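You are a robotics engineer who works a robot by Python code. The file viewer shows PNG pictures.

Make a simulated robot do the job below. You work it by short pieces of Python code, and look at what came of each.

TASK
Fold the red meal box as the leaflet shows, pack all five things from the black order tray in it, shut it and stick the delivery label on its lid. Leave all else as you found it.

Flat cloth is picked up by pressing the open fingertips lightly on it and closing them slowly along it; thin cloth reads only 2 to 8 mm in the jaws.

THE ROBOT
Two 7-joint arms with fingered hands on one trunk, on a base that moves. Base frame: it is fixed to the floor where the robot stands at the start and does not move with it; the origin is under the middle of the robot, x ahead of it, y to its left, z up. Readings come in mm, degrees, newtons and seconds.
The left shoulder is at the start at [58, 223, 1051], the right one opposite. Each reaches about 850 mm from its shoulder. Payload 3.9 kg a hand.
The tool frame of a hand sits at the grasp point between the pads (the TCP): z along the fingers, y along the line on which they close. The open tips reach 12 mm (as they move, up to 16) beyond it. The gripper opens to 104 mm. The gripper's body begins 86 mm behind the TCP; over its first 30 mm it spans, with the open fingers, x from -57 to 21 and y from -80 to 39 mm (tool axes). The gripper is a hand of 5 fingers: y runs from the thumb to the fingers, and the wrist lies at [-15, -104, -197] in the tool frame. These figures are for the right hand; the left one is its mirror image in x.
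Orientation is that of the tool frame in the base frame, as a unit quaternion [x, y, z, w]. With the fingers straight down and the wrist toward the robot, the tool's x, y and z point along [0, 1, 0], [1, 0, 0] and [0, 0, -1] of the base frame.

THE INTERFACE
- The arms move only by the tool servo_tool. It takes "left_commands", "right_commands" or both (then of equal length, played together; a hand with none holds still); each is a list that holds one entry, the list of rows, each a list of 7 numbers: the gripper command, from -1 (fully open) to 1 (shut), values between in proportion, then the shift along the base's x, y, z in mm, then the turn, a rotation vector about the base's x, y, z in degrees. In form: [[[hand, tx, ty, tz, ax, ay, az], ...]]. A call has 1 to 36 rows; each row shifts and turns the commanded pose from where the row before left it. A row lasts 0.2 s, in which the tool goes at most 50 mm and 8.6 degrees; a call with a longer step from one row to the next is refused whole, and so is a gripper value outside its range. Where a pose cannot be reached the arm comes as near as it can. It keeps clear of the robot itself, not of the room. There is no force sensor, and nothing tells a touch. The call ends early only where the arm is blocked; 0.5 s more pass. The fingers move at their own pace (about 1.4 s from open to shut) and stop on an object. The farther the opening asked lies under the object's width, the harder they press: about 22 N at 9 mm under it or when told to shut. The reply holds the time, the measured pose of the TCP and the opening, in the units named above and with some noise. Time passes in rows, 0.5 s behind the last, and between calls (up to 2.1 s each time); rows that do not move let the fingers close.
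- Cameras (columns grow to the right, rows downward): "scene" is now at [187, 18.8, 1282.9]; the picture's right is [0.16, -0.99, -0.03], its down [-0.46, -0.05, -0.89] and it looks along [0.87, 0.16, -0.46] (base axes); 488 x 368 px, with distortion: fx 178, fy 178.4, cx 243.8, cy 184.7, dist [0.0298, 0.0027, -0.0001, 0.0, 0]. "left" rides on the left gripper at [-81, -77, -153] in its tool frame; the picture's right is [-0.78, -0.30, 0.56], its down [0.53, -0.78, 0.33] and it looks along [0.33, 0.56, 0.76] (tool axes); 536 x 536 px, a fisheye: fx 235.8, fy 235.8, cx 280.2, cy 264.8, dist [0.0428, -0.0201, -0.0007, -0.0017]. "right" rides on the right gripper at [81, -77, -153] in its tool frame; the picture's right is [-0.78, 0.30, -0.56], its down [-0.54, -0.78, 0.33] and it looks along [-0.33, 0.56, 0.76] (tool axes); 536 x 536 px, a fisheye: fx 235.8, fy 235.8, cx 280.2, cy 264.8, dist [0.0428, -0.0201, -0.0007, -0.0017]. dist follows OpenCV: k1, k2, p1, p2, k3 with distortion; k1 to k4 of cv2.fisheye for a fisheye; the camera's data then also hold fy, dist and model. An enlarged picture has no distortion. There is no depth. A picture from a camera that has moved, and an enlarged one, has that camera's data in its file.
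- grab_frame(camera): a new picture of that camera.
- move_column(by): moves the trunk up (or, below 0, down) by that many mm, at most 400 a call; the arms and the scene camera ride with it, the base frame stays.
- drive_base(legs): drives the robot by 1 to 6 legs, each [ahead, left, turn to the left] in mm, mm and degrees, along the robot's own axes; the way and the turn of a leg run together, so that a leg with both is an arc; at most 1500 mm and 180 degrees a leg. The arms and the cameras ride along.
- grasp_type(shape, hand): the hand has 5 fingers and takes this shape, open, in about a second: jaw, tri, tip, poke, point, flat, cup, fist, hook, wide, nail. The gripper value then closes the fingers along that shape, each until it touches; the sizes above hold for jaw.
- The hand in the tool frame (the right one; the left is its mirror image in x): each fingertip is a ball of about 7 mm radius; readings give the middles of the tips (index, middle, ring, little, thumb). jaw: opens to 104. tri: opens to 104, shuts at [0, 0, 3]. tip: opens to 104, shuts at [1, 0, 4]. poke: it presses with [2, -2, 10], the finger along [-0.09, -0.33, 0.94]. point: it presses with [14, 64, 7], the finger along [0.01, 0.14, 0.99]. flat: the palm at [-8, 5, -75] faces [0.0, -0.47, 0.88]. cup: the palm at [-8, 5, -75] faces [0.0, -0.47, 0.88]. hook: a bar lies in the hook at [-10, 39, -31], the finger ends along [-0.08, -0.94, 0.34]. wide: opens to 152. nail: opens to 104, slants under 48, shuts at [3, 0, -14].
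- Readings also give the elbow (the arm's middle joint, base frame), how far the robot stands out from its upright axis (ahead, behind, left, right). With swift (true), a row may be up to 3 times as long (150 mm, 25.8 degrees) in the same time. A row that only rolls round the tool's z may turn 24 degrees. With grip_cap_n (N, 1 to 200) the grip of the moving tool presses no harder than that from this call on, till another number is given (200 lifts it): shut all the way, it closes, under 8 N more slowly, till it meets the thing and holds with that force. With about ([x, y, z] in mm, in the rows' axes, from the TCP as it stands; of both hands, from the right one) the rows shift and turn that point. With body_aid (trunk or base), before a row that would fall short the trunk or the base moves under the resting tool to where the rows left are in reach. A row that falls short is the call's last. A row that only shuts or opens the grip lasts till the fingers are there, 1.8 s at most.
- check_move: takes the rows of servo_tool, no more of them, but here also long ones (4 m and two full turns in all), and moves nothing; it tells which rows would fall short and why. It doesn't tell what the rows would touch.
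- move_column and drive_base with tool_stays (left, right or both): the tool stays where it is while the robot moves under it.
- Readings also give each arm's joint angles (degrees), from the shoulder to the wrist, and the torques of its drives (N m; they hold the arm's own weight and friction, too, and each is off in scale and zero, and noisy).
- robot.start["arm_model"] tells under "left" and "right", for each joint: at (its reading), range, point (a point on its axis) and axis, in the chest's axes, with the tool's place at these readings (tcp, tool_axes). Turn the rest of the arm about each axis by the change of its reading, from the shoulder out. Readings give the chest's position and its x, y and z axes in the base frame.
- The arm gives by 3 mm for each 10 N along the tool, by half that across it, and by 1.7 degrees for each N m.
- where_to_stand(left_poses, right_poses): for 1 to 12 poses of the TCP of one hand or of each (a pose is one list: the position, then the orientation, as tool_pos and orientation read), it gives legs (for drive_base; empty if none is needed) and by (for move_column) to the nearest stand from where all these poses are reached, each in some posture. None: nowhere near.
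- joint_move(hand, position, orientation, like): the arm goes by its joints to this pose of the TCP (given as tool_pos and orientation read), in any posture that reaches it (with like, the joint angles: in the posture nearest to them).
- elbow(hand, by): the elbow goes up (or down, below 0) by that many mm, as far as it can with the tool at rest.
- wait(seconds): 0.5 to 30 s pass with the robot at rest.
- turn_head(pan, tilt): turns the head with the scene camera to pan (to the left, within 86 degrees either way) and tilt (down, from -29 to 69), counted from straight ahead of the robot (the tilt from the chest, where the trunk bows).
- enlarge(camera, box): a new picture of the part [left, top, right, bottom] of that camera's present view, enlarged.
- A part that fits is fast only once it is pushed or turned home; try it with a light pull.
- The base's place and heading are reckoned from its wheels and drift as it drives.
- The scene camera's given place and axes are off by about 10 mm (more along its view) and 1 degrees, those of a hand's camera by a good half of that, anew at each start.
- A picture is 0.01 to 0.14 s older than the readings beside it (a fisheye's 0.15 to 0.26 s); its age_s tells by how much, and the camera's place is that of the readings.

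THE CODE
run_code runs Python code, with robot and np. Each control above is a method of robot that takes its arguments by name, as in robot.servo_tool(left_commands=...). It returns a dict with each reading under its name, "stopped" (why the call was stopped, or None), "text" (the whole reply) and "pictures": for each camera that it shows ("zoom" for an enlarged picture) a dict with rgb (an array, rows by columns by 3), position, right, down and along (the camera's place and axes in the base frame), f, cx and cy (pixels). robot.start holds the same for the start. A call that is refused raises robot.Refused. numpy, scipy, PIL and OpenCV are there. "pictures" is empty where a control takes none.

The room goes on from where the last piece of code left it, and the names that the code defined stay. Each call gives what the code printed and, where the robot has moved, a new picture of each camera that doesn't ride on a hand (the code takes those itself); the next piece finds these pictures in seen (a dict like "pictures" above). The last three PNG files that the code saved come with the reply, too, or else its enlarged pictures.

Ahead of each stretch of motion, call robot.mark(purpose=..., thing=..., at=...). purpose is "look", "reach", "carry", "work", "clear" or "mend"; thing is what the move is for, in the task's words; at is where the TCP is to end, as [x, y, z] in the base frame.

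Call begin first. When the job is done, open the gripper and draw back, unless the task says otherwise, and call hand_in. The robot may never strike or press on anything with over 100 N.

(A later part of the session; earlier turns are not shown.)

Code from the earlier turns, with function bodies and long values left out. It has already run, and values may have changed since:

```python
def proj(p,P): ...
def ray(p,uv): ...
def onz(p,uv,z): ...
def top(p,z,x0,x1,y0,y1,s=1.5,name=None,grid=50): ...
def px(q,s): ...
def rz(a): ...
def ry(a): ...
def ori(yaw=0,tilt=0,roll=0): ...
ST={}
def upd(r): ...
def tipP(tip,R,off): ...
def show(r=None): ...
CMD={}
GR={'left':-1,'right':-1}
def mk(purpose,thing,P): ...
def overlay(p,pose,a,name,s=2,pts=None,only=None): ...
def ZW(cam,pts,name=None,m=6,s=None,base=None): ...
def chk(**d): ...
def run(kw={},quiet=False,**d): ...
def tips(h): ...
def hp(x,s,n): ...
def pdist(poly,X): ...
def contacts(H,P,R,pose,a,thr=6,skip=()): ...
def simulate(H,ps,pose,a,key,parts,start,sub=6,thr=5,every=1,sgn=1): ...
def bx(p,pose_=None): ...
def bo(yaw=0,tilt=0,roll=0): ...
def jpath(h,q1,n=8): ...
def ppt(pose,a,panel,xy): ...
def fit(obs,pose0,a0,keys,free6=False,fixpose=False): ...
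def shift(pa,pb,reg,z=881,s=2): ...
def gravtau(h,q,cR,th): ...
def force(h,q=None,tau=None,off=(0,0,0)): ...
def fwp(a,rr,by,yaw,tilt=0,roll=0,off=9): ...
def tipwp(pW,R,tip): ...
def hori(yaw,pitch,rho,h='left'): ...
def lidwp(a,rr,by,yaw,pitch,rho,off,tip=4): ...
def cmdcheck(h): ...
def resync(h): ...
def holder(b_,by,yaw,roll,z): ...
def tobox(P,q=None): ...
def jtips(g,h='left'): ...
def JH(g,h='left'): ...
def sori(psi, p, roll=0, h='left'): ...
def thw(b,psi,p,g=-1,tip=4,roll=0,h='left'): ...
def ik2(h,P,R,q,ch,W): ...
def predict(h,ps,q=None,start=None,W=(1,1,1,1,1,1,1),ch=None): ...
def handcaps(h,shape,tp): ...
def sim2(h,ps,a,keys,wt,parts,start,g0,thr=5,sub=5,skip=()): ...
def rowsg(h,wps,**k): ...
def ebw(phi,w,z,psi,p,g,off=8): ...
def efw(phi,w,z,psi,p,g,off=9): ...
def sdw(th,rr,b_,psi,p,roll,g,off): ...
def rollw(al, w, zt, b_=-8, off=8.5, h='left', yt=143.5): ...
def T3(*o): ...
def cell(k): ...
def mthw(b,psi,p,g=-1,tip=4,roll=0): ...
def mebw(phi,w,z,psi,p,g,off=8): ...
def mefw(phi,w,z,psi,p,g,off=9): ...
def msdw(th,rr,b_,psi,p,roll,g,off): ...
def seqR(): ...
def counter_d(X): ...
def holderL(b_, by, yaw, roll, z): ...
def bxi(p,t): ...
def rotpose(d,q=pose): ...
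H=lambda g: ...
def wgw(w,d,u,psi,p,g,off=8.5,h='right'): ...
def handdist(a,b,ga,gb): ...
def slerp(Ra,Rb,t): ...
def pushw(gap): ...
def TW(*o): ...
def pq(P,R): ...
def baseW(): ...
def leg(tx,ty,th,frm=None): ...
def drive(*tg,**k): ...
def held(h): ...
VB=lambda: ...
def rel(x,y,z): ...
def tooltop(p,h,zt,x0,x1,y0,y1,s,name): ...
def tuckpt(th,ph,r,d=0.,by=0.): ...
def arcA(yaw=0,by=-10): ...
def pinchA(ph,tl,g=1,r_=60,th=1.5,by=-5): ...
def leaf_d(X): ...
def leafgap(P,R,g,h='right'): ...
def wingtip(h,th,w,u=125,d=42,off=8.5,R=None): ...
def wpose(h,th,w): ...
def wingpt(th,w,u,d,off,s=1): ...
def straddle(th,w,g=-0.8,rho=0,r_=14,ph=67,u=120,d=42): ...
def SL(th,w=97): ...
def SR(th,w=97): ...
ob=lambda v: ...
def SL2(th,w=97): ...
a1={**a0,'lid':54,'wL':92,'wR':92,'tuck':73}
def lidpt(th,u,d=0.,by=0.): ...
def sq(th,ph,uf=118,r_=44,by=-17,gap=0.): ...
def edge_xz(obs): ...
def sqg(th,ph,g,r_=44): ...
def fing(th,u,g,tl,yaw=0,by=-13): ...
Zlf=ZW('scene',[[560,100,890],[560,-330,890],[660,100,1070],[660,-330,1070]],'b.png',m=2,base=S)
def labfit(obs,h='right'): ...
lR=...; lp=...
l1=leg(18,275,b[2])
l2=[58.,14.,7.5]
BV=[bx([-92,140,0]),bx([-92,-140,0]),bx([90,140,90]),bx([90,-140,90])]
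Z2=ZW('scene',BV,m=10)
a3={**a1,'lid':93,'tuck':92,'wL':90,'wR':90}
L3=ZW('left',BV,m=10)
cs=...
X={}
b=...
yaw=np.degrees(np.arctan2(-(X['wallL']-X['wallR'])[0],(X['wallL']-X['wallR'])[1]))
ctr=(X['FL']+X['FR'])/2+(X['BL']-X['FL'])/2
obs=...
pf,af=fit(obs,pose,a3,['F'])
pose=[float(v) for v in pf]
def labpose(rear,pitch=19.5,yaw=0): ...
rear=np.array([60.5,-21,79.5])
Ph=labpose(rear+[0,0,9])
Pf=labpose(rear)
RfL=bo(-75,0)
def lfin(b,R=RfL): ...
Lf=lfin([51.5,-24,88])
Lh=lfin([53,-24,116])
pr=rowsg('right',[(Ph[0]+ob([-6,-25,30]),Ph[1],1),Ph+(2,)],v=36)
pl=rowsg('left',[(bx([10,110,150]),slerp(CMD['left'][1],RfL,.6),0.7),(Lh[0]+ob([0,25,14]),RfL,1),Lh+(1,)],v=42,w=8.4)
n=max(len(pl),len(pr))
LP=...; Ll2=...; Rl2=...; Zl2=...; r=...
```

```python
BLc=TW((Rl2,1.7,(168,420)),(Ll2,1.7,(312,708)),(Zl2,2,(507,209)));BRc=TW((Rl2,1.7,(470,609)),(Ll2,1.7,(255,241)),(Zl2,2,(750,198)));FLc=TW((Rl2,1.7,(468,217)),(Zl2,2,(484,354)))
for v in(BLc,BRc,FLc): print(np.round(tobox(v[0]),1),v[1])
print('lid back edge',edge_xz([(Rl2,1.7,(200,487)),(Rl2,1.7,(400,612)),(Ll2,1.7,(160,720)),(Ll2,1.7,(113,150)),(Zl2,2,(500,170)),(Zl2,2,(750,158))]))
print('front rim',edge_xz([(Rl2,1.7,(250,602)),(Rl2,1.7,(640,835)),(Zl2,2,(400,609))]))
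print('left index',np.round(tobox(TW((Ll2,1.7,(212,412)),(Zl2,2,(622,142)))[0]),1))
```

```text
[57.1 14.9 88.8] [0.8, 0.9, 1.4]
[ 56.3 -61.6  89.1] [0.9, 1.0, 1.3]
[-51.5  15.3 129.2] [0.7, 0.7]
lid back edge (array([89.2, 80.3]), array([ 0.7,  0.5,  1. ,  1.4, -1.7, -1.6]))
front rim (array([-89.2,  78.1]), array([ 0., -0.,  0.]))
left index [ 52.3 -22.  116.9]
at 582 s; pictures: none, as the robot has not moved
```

```python
PR=CMD['right'][0]+ob([3.5,2,-9.6]);RR=CMD['right'][1];PL=CMD['left'][0]+ob([-0.5,0,-28.6]);RL=CMD['left'][1]
pr=[(PR+[0,0,3],RR,1),(PR,RR,1),(PR,RR,1)];pl=[(PL+[0,0,15],RL,1),(PL+[0,0,4],RL,1),(PL,RL,1)]
mk('work','delivery label',PR)
r=run(left=pl,right=pr);print(np.round(tobox(tips('left')),1)[[0,1,4]],force('left'),force('right'))
Rl2=ZW('right',LP,'b.png',m=6);Ll2=ZW('left',LP[:2]+[bx([0,25,100]),bx([0,-65,100]),bx([90,-20,80])],'c.png',m=10);Zl2=ZW('scene',LP+[bx([-90,130,80]),bx([90,-130,80])],'a.png',m=3)
```

```text
left t=583.8 P=[657.3 360.7 980.4] open=0.1 jaw q=[86, 17, -63, 66, 90, -76, -29] elb=[ 393.  629. 1088.] dP=[-0.5  0.7  4.5] dR=[-0.3 -0.   0.1]
right t=583.8 P=[ 562.6  348.7 1001.6] open=0.0 jaw q=[69, 20, -100, 118, -51, -99, 86] elb=[421.  13. 989.] dP=[-2.4 -0.8  0.5] dR=[0.3 0.2 0. ]
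[[ 51.7 -22.1  92. ]
 [ 68.2 -14.   93.1]
 [ 56.3 -12.4  94.4]] (array([ 2.2, -0.9, -9.1]), array([ 0.9, -0.4, -1.1, -0.6,  0.2, -0.4, -0. ])) (array([ 6.7, -1.1, -1.5]), array([ 0.8,  0.4, -1.2, -0. , -0.4,  0.4, -0. ]))
at 584 s; pictures: scene, b.png, c.png, a.png
```

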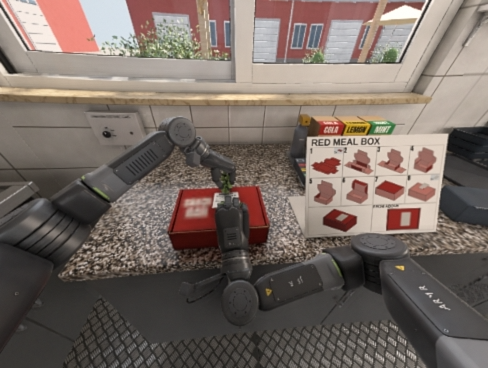

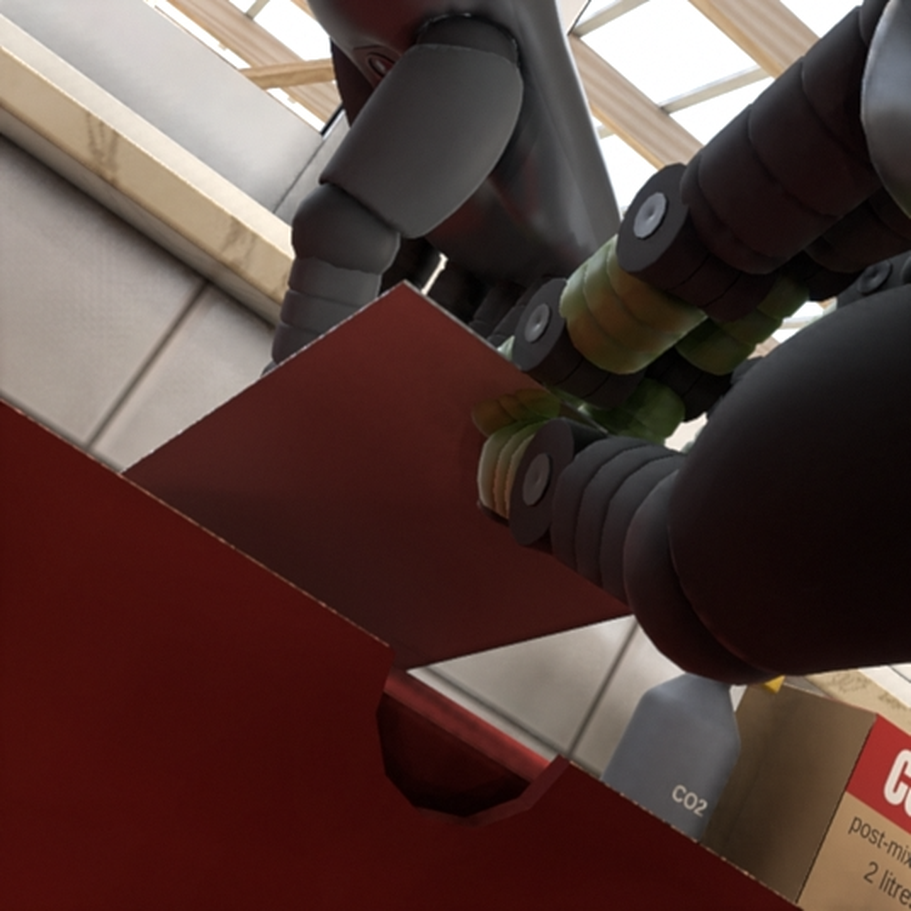

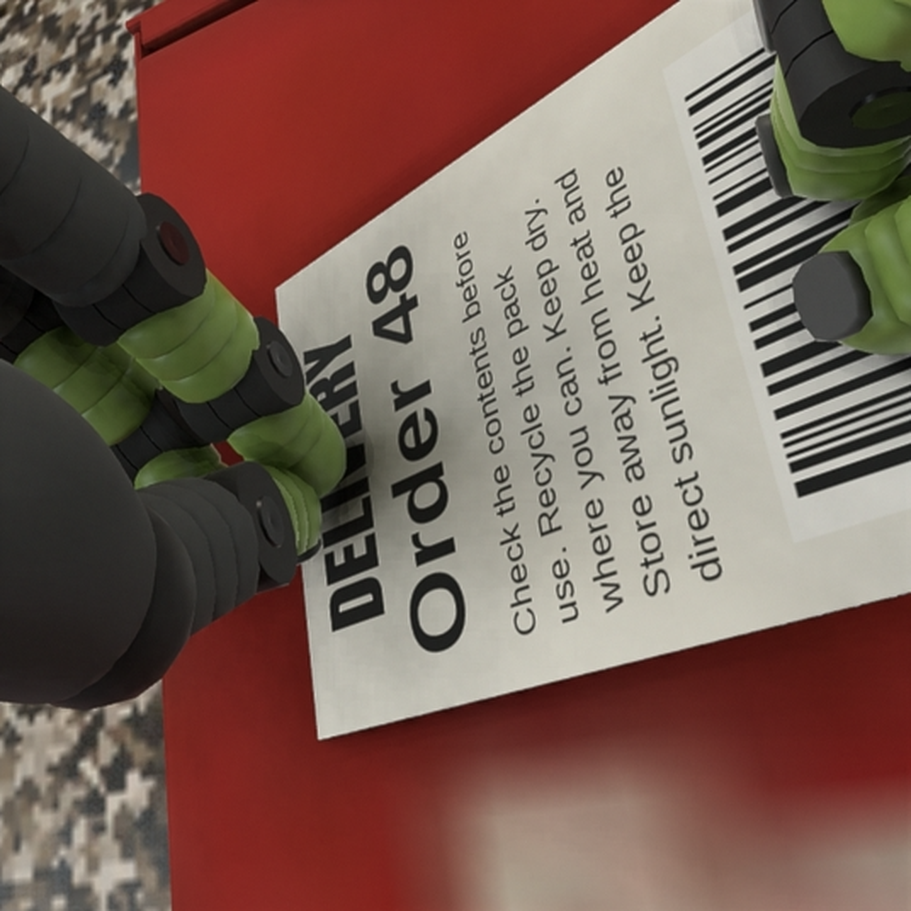

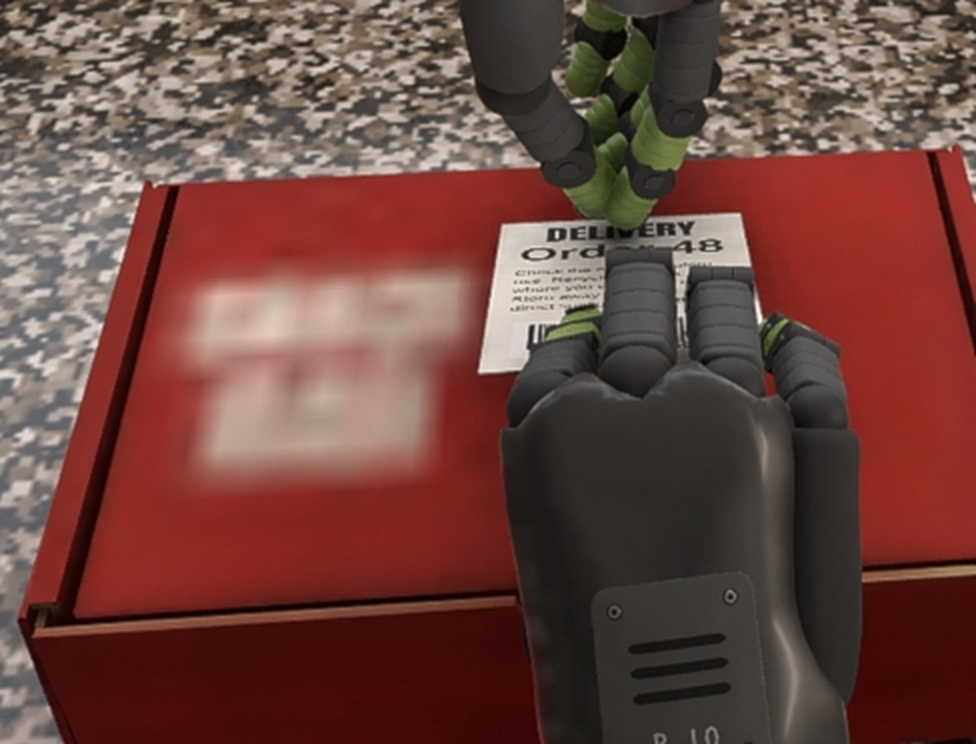

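```python
dn=ob([-np.cos(np.radians(14)),0,np.sin(np.radians(14))])
CRf=(bx([-120,-70,150]),bo(0,60),0.2)
pr=[(PR+[0,0,4],RR,0.7),(PR+[0,0,4]+dn*14,RR,0.7),(PR+[0,0,4]+dn*40,RR,0.6)]
sv=CMD['right'];CMD['right']=pr[-1][:2];g_=GR['right'];GR['right']=0.6;pr+=rowsg('right',[CRf],v=30);CMD['right']=sv;GR['right']=g_
for q,e,pts in predict('right',pr)[::-2]: print(np.round(q),round(e,1),np.round(pts[3]),np.round(pts[5]))
if chk(right=pr):
    mk('clear','delivery label',CRf[0])
    r=run(right=pr);print(np.round(tobox(tips('left')),1)[[0,1,4]],force('left'))
    LP2=[bx([70,25,79]),bx([70,-65,79]),bx([-60,25,79]),bx([-60,-65,79]),bx([55,-20,110])]
    Rl2=ZW('right',LP2,'b.png',m=8);Ll2=ZW('left',LP2,'c.png',m=10);Zl2=ZW('scene',LP2+[bx([-90,130,80]),bx([90,-130,80])],'a.png',m=3)
```

```text
[  67.   25.  -91.  144.  -38. -113.   73.] 0.0 [413. -15. 987.] [ 269.  245. 1043.]
[  68.   21.  -98.  131.  -49. -107.   78.] 0.0 [417.   3. 985.] [296. 281. 993.]
[  69.   20. -100.  120.  -52. -100.   84.] 0.0 [421.  11. 988.] [338. 301. 962.]
every row is in reach
right fingertips at the last pose, as now bent (base frame): [[420.0, 390.0, 1035.0], [424.0, 373.0, 1036.0], [427.0, 357.0, 1036.0], [421.0, 340.0, 1042.0], [415.0, 382.0, 1028.0]]
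left t=585.7 P=[656.2 362.6 975.5] open=0.1 jaw q=[86, 17, -63, 66, 90, -76, -29] elb=[ 393.  631. 1084.] dP=[-1.5  2.7 -0.4] dR=[-0.2  0.1  0.1]
right t=585.7 P=[ 489.6  287.2 1032.8] open=40.0 jaw q=[49, 22, -76, 144, -47, -102, 60] elb=[360. -10. 913.] dP=[ 1.   1.5 -1.7] dR=[ 0.3 -0.1 -0.2]
[[ 50.9 -20.   87.1]
 [ 67.4 -11.9  88.2]
 [ 55.5 -10.3  89.5]] (array([ 0.9, -0.4, -1.4]), array([ 0.6, -0.2, -0.8, -0.2,  0. , -0.1,  0. ]))
at 586 s; pictures: scene, b.png, c.png, a.png
```

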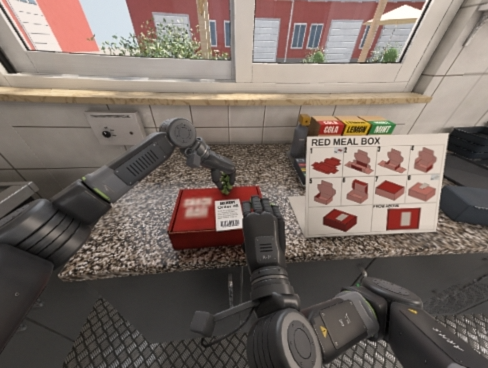

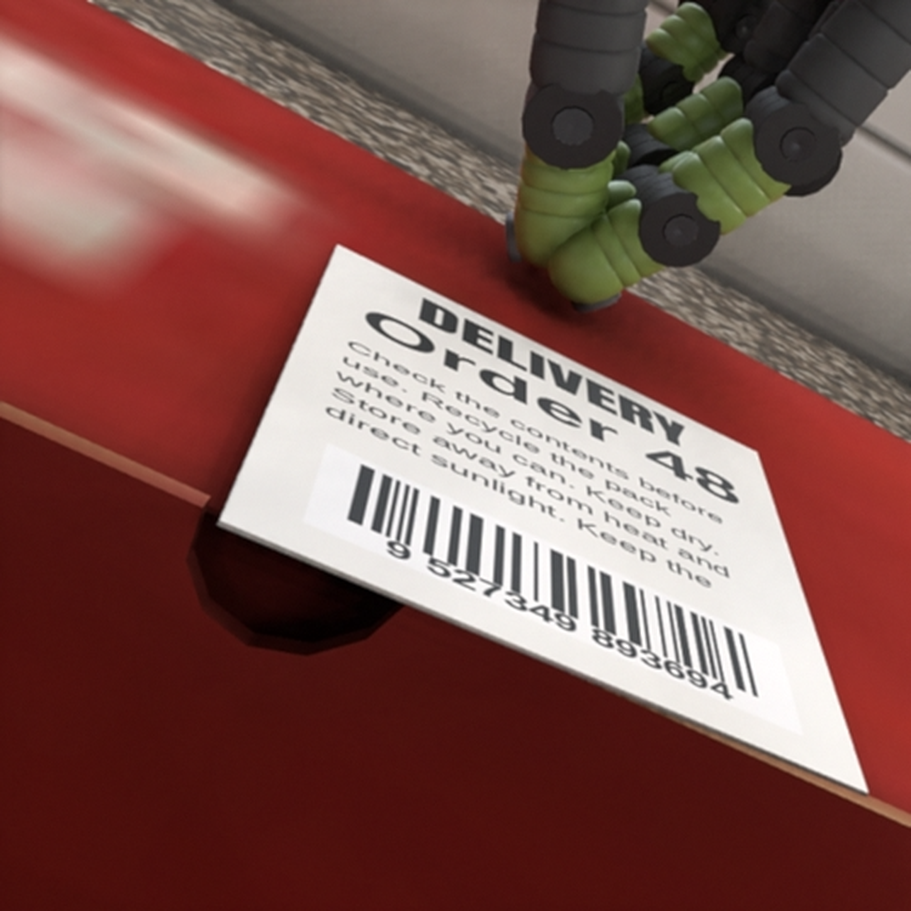

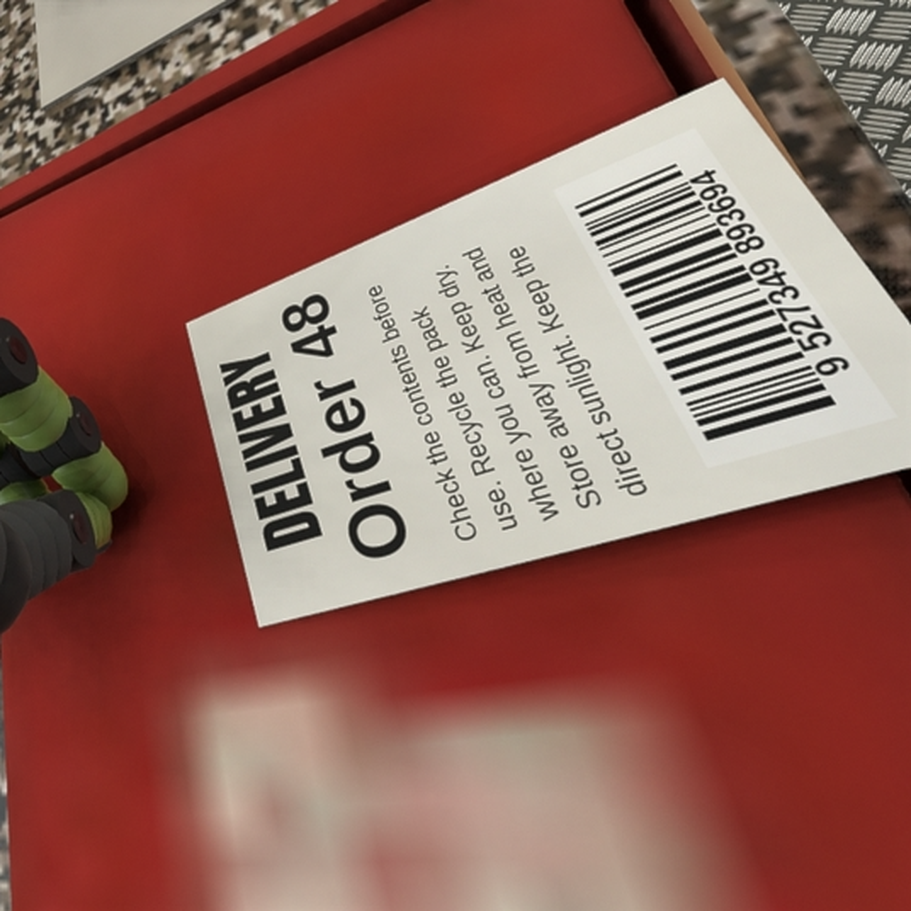

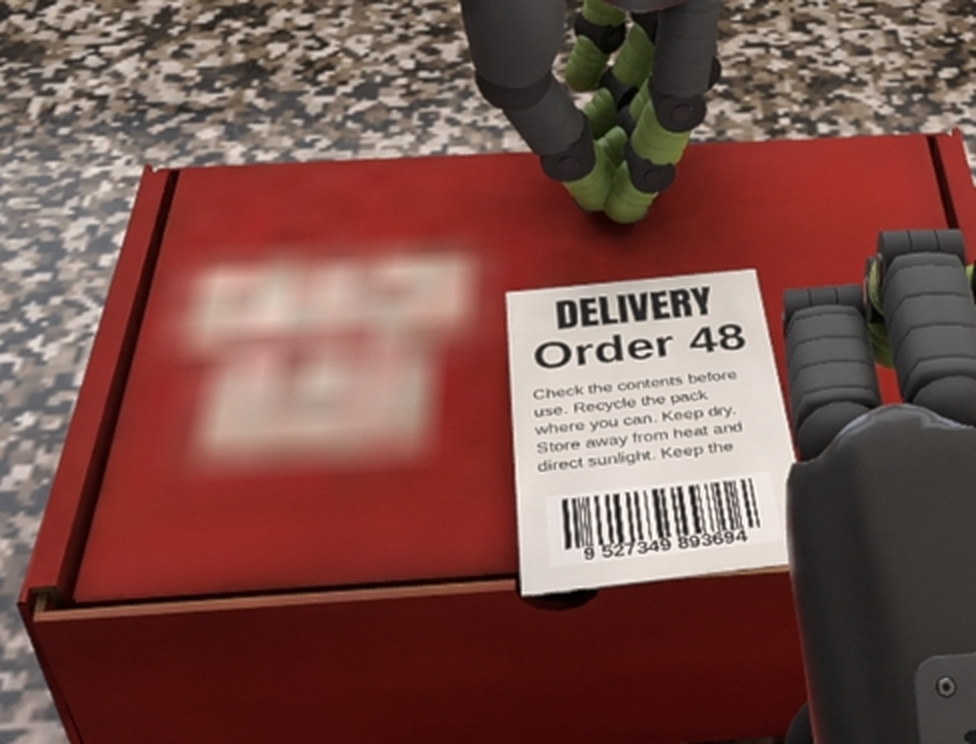

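```python
c_={'BL':TW((Rl2,1.7,(336,245)),(Ll2,1.7,(259,626)),(Zl2,2,(506,293))),'BR':TW((Rl2,1.7,(757,450)),(Ll2,1.7,(186,324)),(Zl2,2,(755,269))),'FL':TW((Rl2,1.7,(218,521)),(Zl2,2,(522,595))),'FR':TW((Rl2,1.7,(868,791)),(Ll2,1.7,(723,78)))}
for k,v in c_.items(): print(k,np.round(tobox(v[0]),1),v[1])
print('back edge',edge_xz([(Rl2,1.7,(300,110)),(Rl2,1.7,(800,382)),(Ll2,1.7,(10,750)),(Zl2,2,(480,155)),(Zl2,2,(800,141))]),'rim',edge_xz([(Rl2,1.7,(100,452)),(Zl2,2,(400,593))]))
Ra=ZW('right',[bx([-92,15,79]),bx([-92,-15,70]),bx([-60,15,79])],'a.png',m=5)
Rb_=ZW('right',[bx([25,15,79]),bx([55,-35,79]),bx([55,-5,100])],'b.png',m=4)
Lb2=ZW('left',[bx([-95,15,79]),bx([-95,-75,79]),bx([-60,15,75]),bx([-60,-75,75])],'c.png',m=4)
```

```text
BL [24.2 15.7 75.9] [0.5, 0.4, 0.8]
BR [ 28.3 -60.7  76.7] [0.3, 0.6, 0.8]
FL [-91.6   8.6  76.9] [0.5, 0.5]
FR [-86.8 -68.1  77.4] [0.4, 0.4]
back edge (array([90.6, 77.7]), array([ 0.5,  0. ,  0.9, -0.5, -0.8])) rim (array([-88.2,  76.8]), array([-0.,  0.]))
at 586 s; pictures: a.png, b.png, c.png
```

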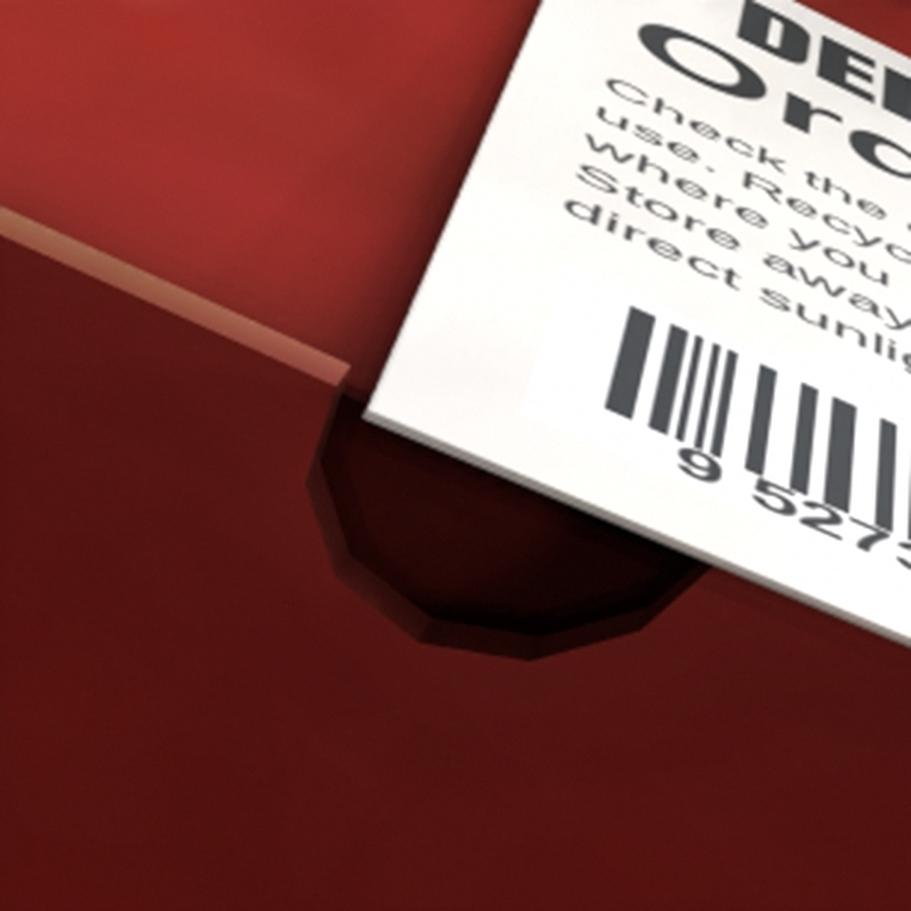

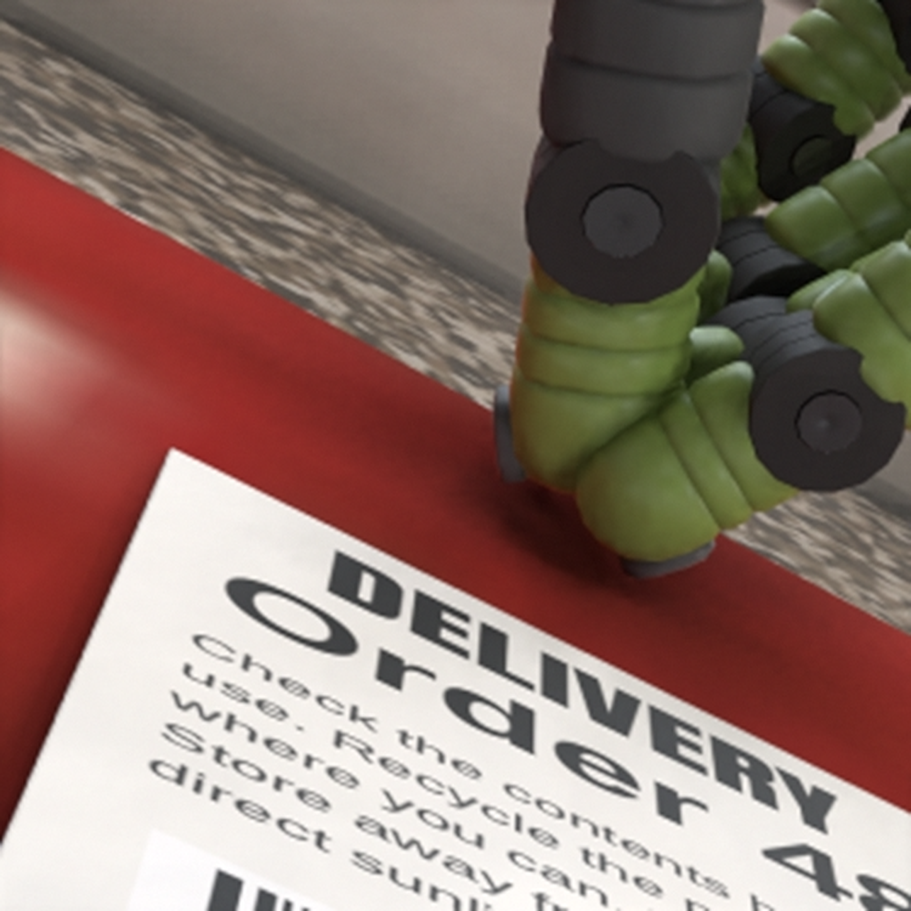

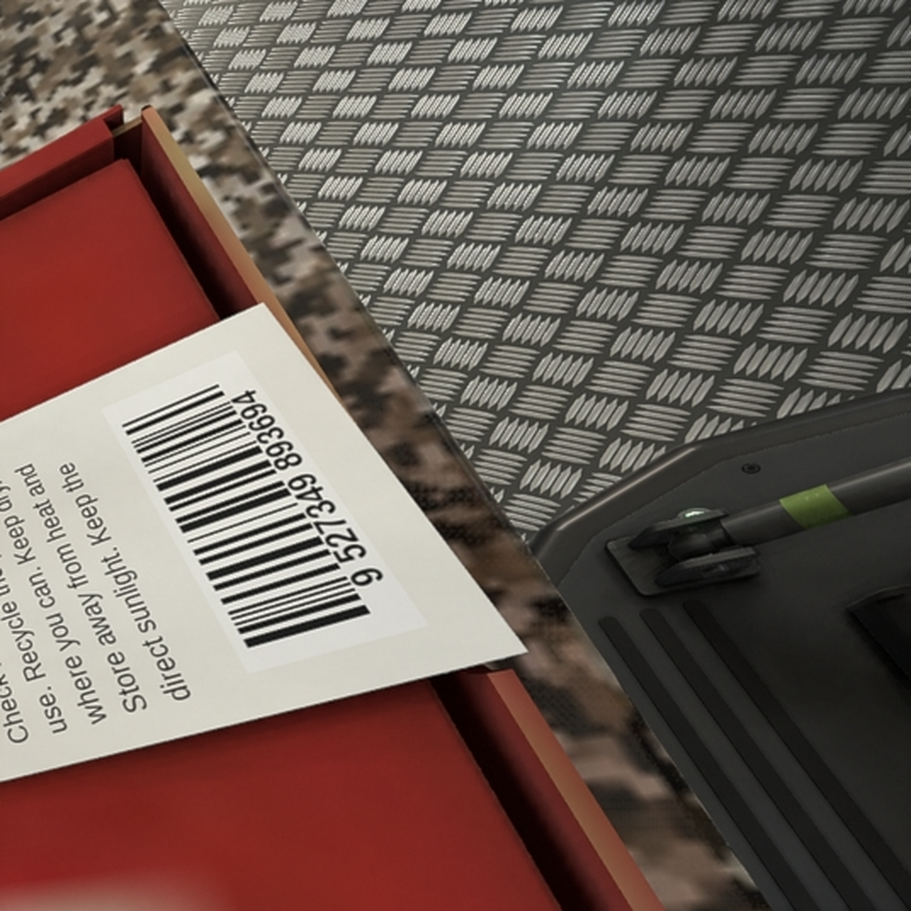

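```python
Pu=bx([-15,75,112])
mk('mend','delivery label',bx([45,-22,84]))
r=run(left=rowsg('left',[(CMD['left'][0]+[0,0,14],RL,1,1),(Pu,RL,1)],v=40),quiet=True)
r=robot.grasp_type(shape='flat',hand='left');upd(r);GR['left']=-1;show()
print(r['left_fingertips'],np.round(tobox(tips('left')),1))
Rl2=ZW('right',LP2+[bx([0,100,150])],'b.png',m=8);Zl2=ZW('scene',LP2+[bx([-90,130,80]),bx([90,-130,80]),bx([0,130,200])],'a.png',m=3)
```

```text
left t=588.1 P=[576.4 441.  998.3] open=0.1 flat q=[82, 36, -59, 91, 94, -79, -22] elb=[ 337.  726. 1079.] dP=[ 0.1 -0.8  1.8] dR=[-0.2  0.1  0.1]
right t=588.1 P=[ 489.9  287.4 1034.3] open=40.8 jaw q=[49, 23, -77, 144, -47, -102, 60] elb=[360. -10. 913.] dP=[ 1.3  1.6 -0.2] dR=[ 0.2 -0.  -0.2]
[[-11.1, 91.7, -19.7], [10.8, 102.5, -15.2], [32.7, 90.8, -17.7], [56.2, 69.7, -30.1], [-44.4, 54.8, -45.9]] [[ -1.8 -17.1 133.8]
 [ 22.1 -21.9 129.3]
 [ 40.2  -4.9 131.7]
 [ 57.5  21.6 144. ]
 [-43.5   9.9 160. ]]
at 588 s; pictures: scene, b.png, a.png
```

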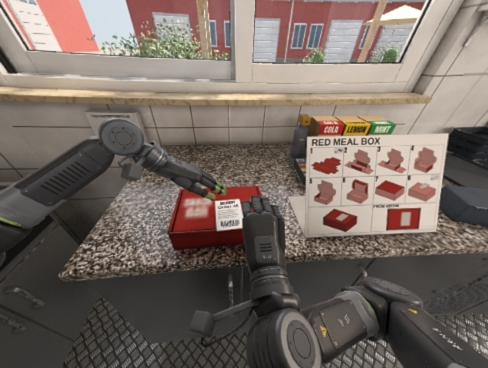

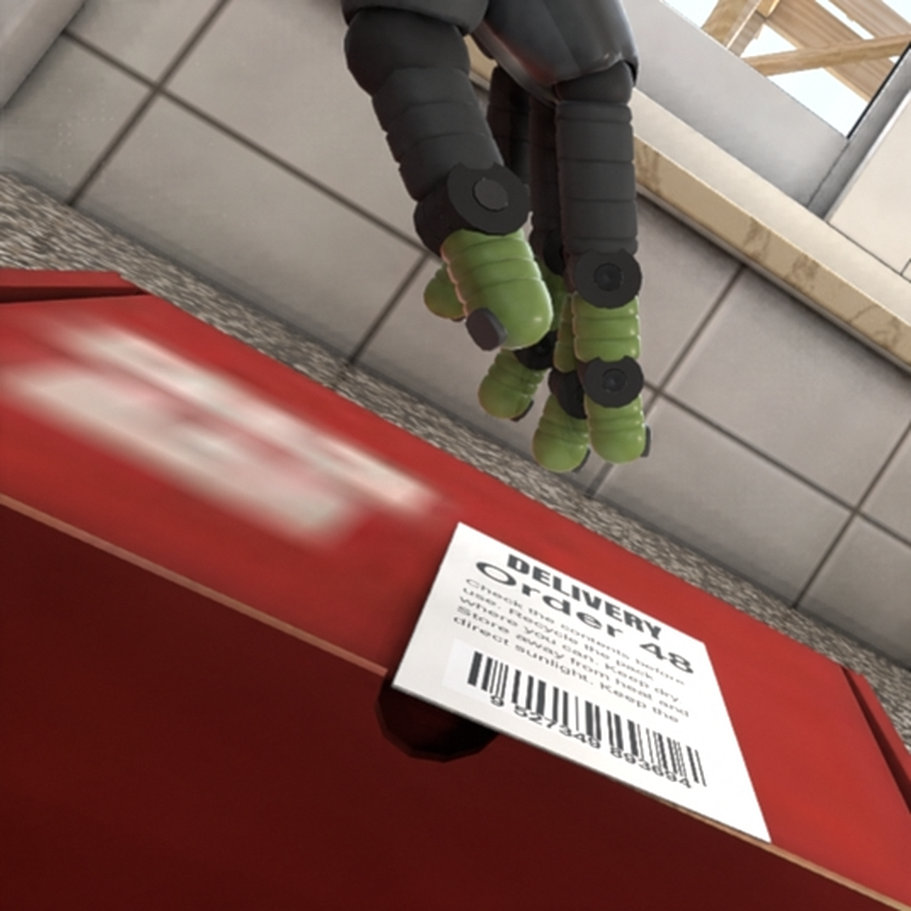

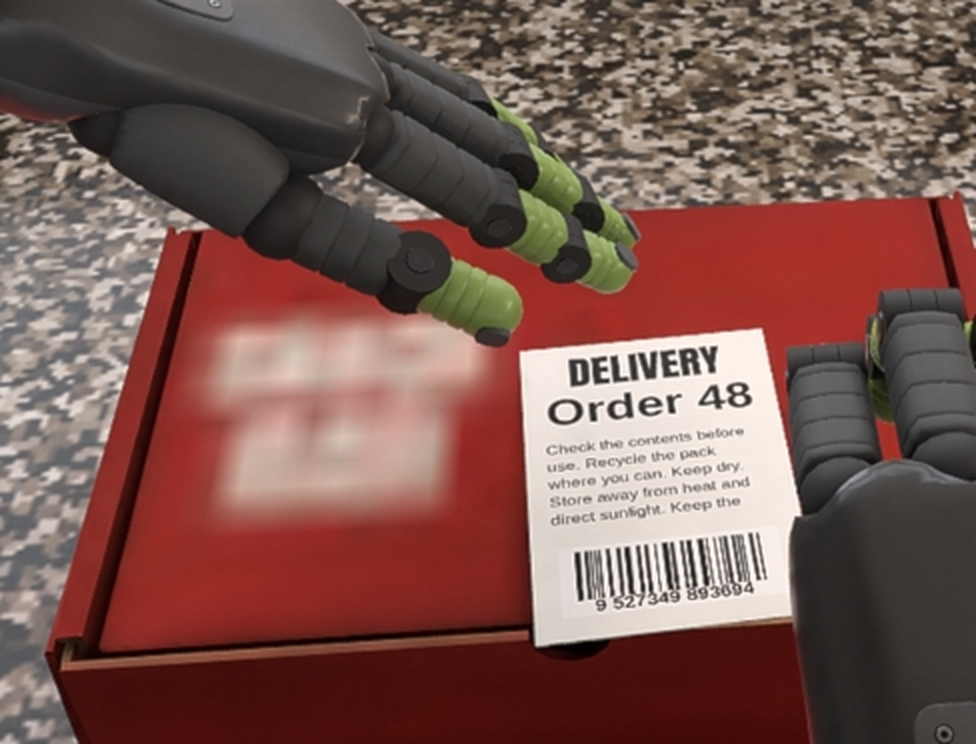

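```python
MF=np.array([10.8,102.5,-15.2]);RF=rz(pose[2])@ry(-2.5)@ori(-75,0)
def mfin(b): return (tipP(bx(b),RF,MF),RF,-1)
r=run(left=[mfin([10,-23,104]),mfin([8,-23,92]),mfin([8,-23,89])]);print(np.round(tobox(tips('left')),1)[:3],force('left'))
NP=[bx([30,20,76]),bx([30,-65,76]),bx([0,-20,105]),bx([-10,20,76])]
Rl2=ZW('right',NP,'b.png',m=3);Ll2=ZW('left',NP+[bx([-10,-65,76])],'c.png',m=4);Zl2=ZW('scene',NP,'a.png',m=3)
```

```text
left t=589.1 P=[563.7 438.4 957.8] open=0.1 flat q=[77, 39, -60, 98, 90, -74, -21] elb=[ 320.  739. 1055.] dP=[ 0.3 -0.1  1.1] dR=[-0.2  0.2  0.1]
right t=589.1 P=[ 490.3  287.3 1034.2] open=40.8 jaw q=[49, 23, -76, 144, -47, -101, 60] elb=[360. -10. 913.] dP=[ 1.7  1.5 -0.3] dR=[ 0.3 -0.1 -0. ]
[[-15.6 -19.6  95.1]
 [  9.2 -25.9  93.7]
 [ 27.7 -12.7 100.3]] (array([ 1. ,  0.2, -1.8]), array([ 0.7,  0. , -0.9, -0.1,  0.2,  0.2,  0. ]))
at 589 s; pictures: scene, b.png, c.png, a.png
```

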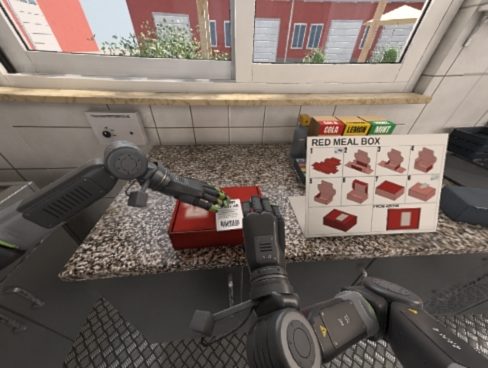

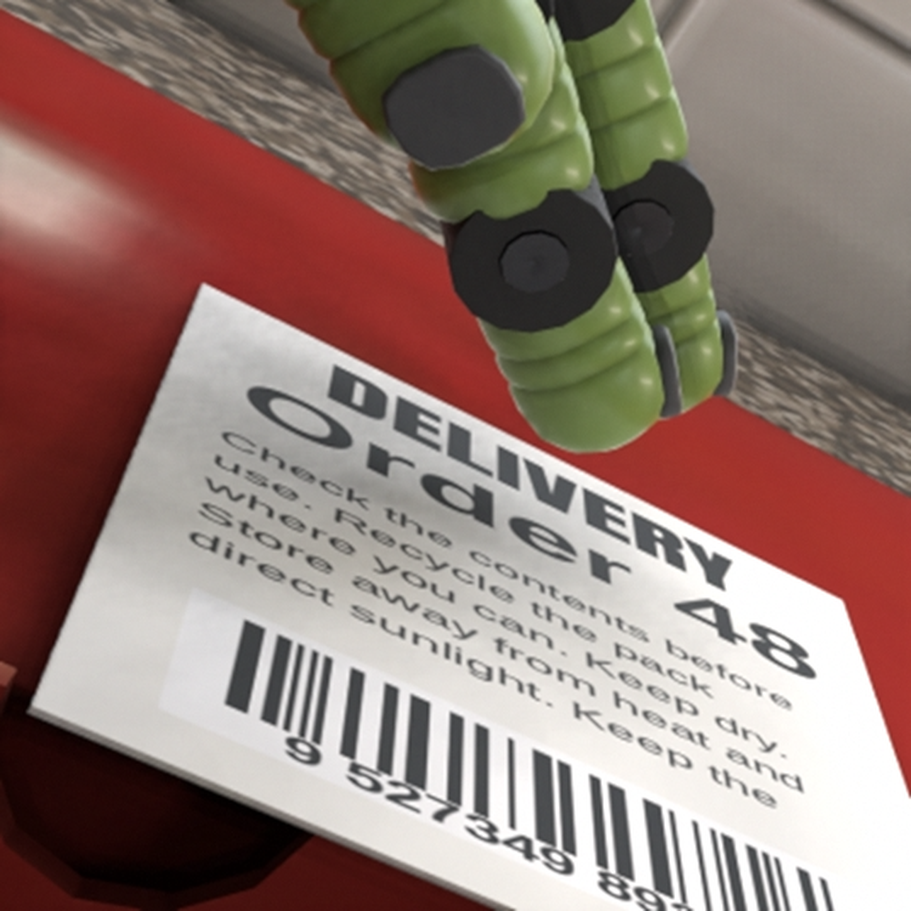

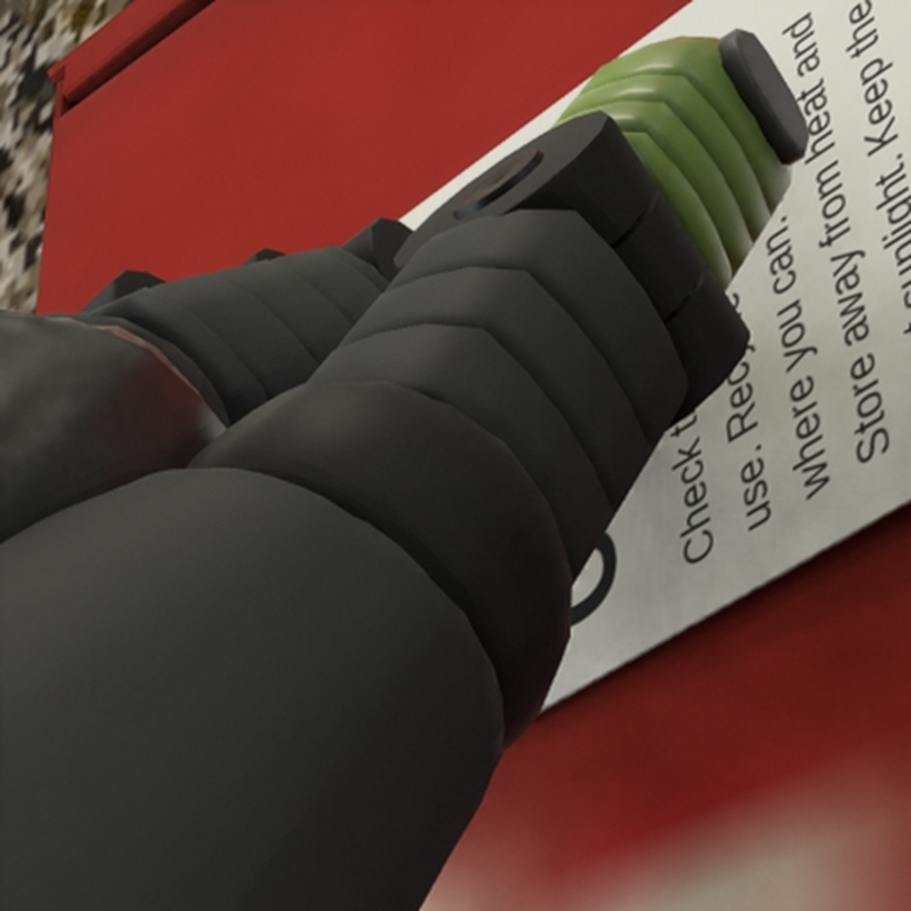

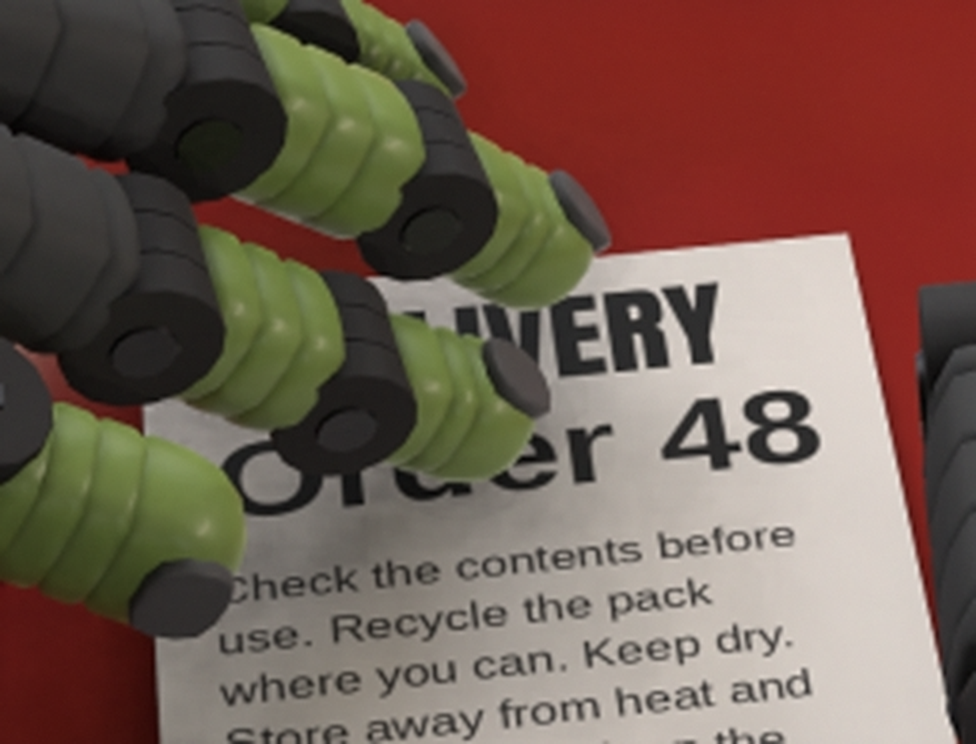

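```python
print(ST['r']['left_fingertips'])
for n,a,b in(('BL',(203,283),(143,297)),('BR',(844,600),(848,233)),('idx',(585,380),(468,412)),('idx nail tip',(672,417),(541,417)),('mid nail tip',(724,397),(603,252)),('r of Order',(606,570),(575,478))):
    X_,rr=TW((Rl2,1.7,a),(Zl2,2,b));print(n,np.round(tobox(X_),1),rr)
d=np.linalg.norm(tips('left')[0]-Rl2['position']);print('mm/px',d/Rl2['f']/1.7)
uv=(proj(Rl2,tips('left')[:3])+.5)*1.7-.5;print(np.round(uv),np.round((proj(Zl2,tips('left')[:3])+.5)*2-.5))
# lowest outline point of the index: where its ray passes over the label
o=tobox(Rl2['position'])
for q in((560,447),(540,437),(525,420)):
    v=rz(pose[2]).T@ray(Rl2,px(q,1.7));t=(-15.6-o[0])/v[0];print(q,np.round(o+v*t,1))
```

```text
[[-11.3, 93.0, -21.0], [10.9, 105.4, -18.6], [32.4, 97.6, -24.5], [55.7, 74.9, -36.1], [-40.6, 57.3, -46.9]]
BL [23.6 14.9 76.1] [0.5, 0.5]
BR [ 26.6 -61.   77. ] [0.8, 0.8]
idx [-15.9 -18.9  94.6] [0.1, 0.1]
idx nail tip [-19.1 -26.7  96.2] [0.7, 0.7]
mid nail tip [  6.1 -33.8  94.8] [0.6, 0.6]
r of Order [ -9.9 -30.4  78.3] [1.2, 1.2]
mm/px 0.10322051817709148
[[594. 377.]
 [646. 359.]
 [574. 209.]] [[475. 406.]
 [530. 245.]
 [397.  87.]]
(560, 447) [-15.6 -20.6  87.9]
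(540, 437) [-15.6 -18.6  87.8]
(525, 420) [-15.6 -16.5  88.6]
at 589 s; pictures: none, as the robot has not moved
```

```python
P0_=CMD['left'][0].copy()
ps=[(P0_+ob(v),RF,-1) for v in([-2,1,-7.5],[-1,1,-10.3],[17,1,-10.5],[35,1,-9.9],[37,1,-5])]
r=run(left=ps);print(np.round(tobox(tips('left')),1)[:3],force('left'))
Rl2=ZW('right',LP2,'b.png',m=8);Zl2=ZW('scene',LP2+[bx([-90,130,80]),bx([90,-130,80])],'a.png',m=3)
```

```text
left t=590.4 P=[599.3 445.8 952.8] open=0.1 flat q=[78, 35, -60, 88, 90, -74, -28] elb=[ 335.  724. 1057.] dP=[-0.6  2.1  1.1] dR=[-0.3  0.2  0. ]
right t=590.4 P=[ 489.8  287.3 1034.4] open=40.8 jaw q=[49, 23, -77, 144, -47, -102, 60] elb=[360. -10. 913.] dP=[ 1.2  1.5 -0.1] dR=[ 0.2 -0.2 -0.1]
[[ 21.1 -15.9  90.1]
 [ 45.5 -22.5  88.9]
 [ 63.9  -9.4  95.5]] (array([-0.1,  0.3, -1. ]), array([ 0.7,  0. , -0.9,  0.1, -0.1,  0.1,  0. ]))
at 590 s; pictures: scene, b.png, a.png
```

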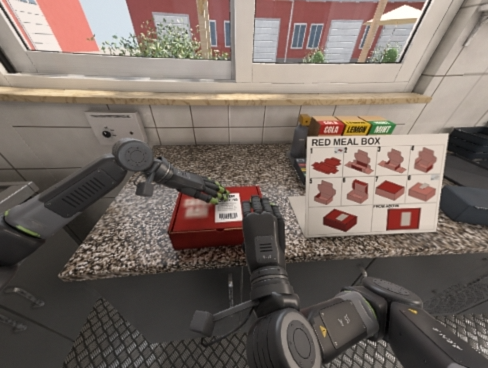

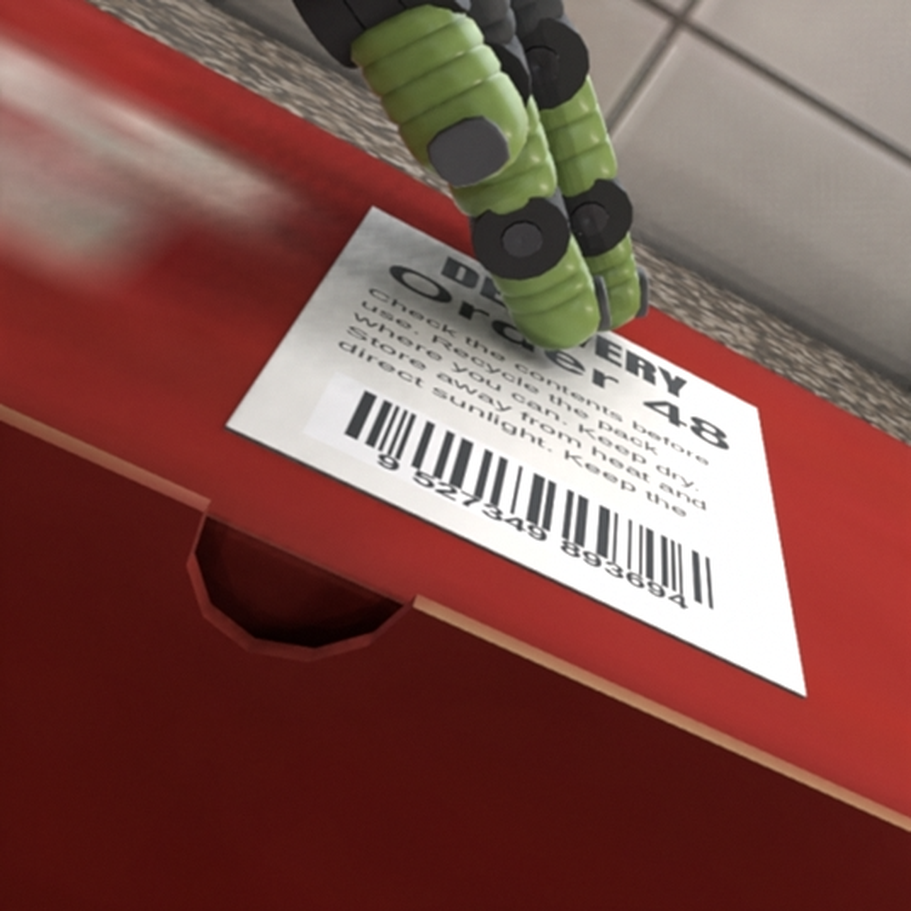

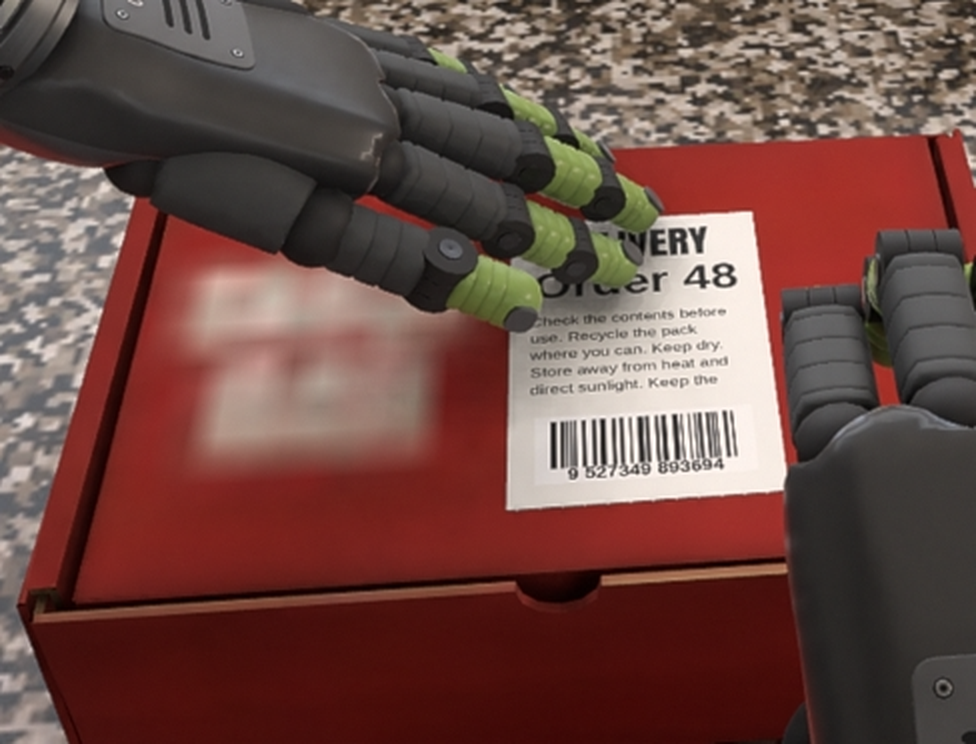

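```python
def labcorners(Rp,Zp,o):
    out={}
    for n,(a,b) in o.items():
        X_,rr=TW((Rp,1.7,a),(Zp,2,b));out[n]=tobox(X_);print(n,np.round(out[n],1),rr)
    return out
k0=labcorners(Rl2,Zl2,{'BR':((757,408),(751,211)),'FL':((227,426),(506,510)),'FR':((806,695),(787,490)),'notchL':((210,500),(516,577)),'notchR':((415,597),(601,571))})
print('centre',np.round((k0['BR']+k0['FL'])/2,1),'yaw',np.degrees(np.arctan2(*(k0['BR']-k0['FR'])[[1,0]])))
```

```text
BR [ 54.6 -61.7  77.6] [0.8, 0.8]
FL [-60.7  13.5  74.4] [0.8, 0.8]
FR [-61.1 -62.6  75.2] [0.9, 0.9]
notchL [-84.4  10.5  75.5] [0.6, 0.6]
notchR [-84.3 -11.8  75.3] [0.9, 0.9]
centre [ -3.  -24.1  76. ] yaw 0.43219043059772577
at 590 s; pictures: none, as the robot has not moved
```

```python
P1_=CMD['left'][0].copy();Pc=P1_+ob([-36,0,0])
mk('work','delivery label',bx([-3,-24,83]))
r=run(left=[(Pc,RF,-1),(Pc+[0,0,-7],RF,-1),(Pc+[0,0,-14],RF,-1),(Pc+[0,0,-14],RF,-1)]);print(np.round(tobox(tips('left')),1)[:3],force('left'),ST['r']['left_fingertips'][:3])
Rl2=ZW('right',LP2,'b.png',m=8);Zl2=ZW('scene',LP2+[bx([-90,130,80]),bx([90,-130,80])],'a.png',m=3)
```

```text
left t=591.7 P=[562.5 441.7 941.9] open=0.1 flat q=[74, 40, -59, 99, 89, -72, -23] elb=[ 315.  742. 1041.] dP=[-1.7  2.1  4.2] dR=[-1.1 -0.6 -0.1]
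right t=591.7 P=[ 489.3  287.6 1033.8] open=40.8 jaw q=[49, 23, -76, 144, -47, -101, 60] elb=[360. -10. 913.] dP=[ 0.7  1.8 -0.7] dR=[ 0.2 -0.2 -0.1]
[[-17.3 -18.2  82.8]
 [  9.3 -24.1  82.2]
 [ 26.4  -9.   86.5]] (array([ 0.6, -1. , -8. ]), array([ 0.2,  0. , -0.2,  0.1, -0.1,  0.1, -0. ])) [[-12.3, 95.2, -22.9], [11.8, 107.7, -20.8], [32.4, 97.6, -24.5]]
at 592 s; pictures: scene, b.png, a.png
```

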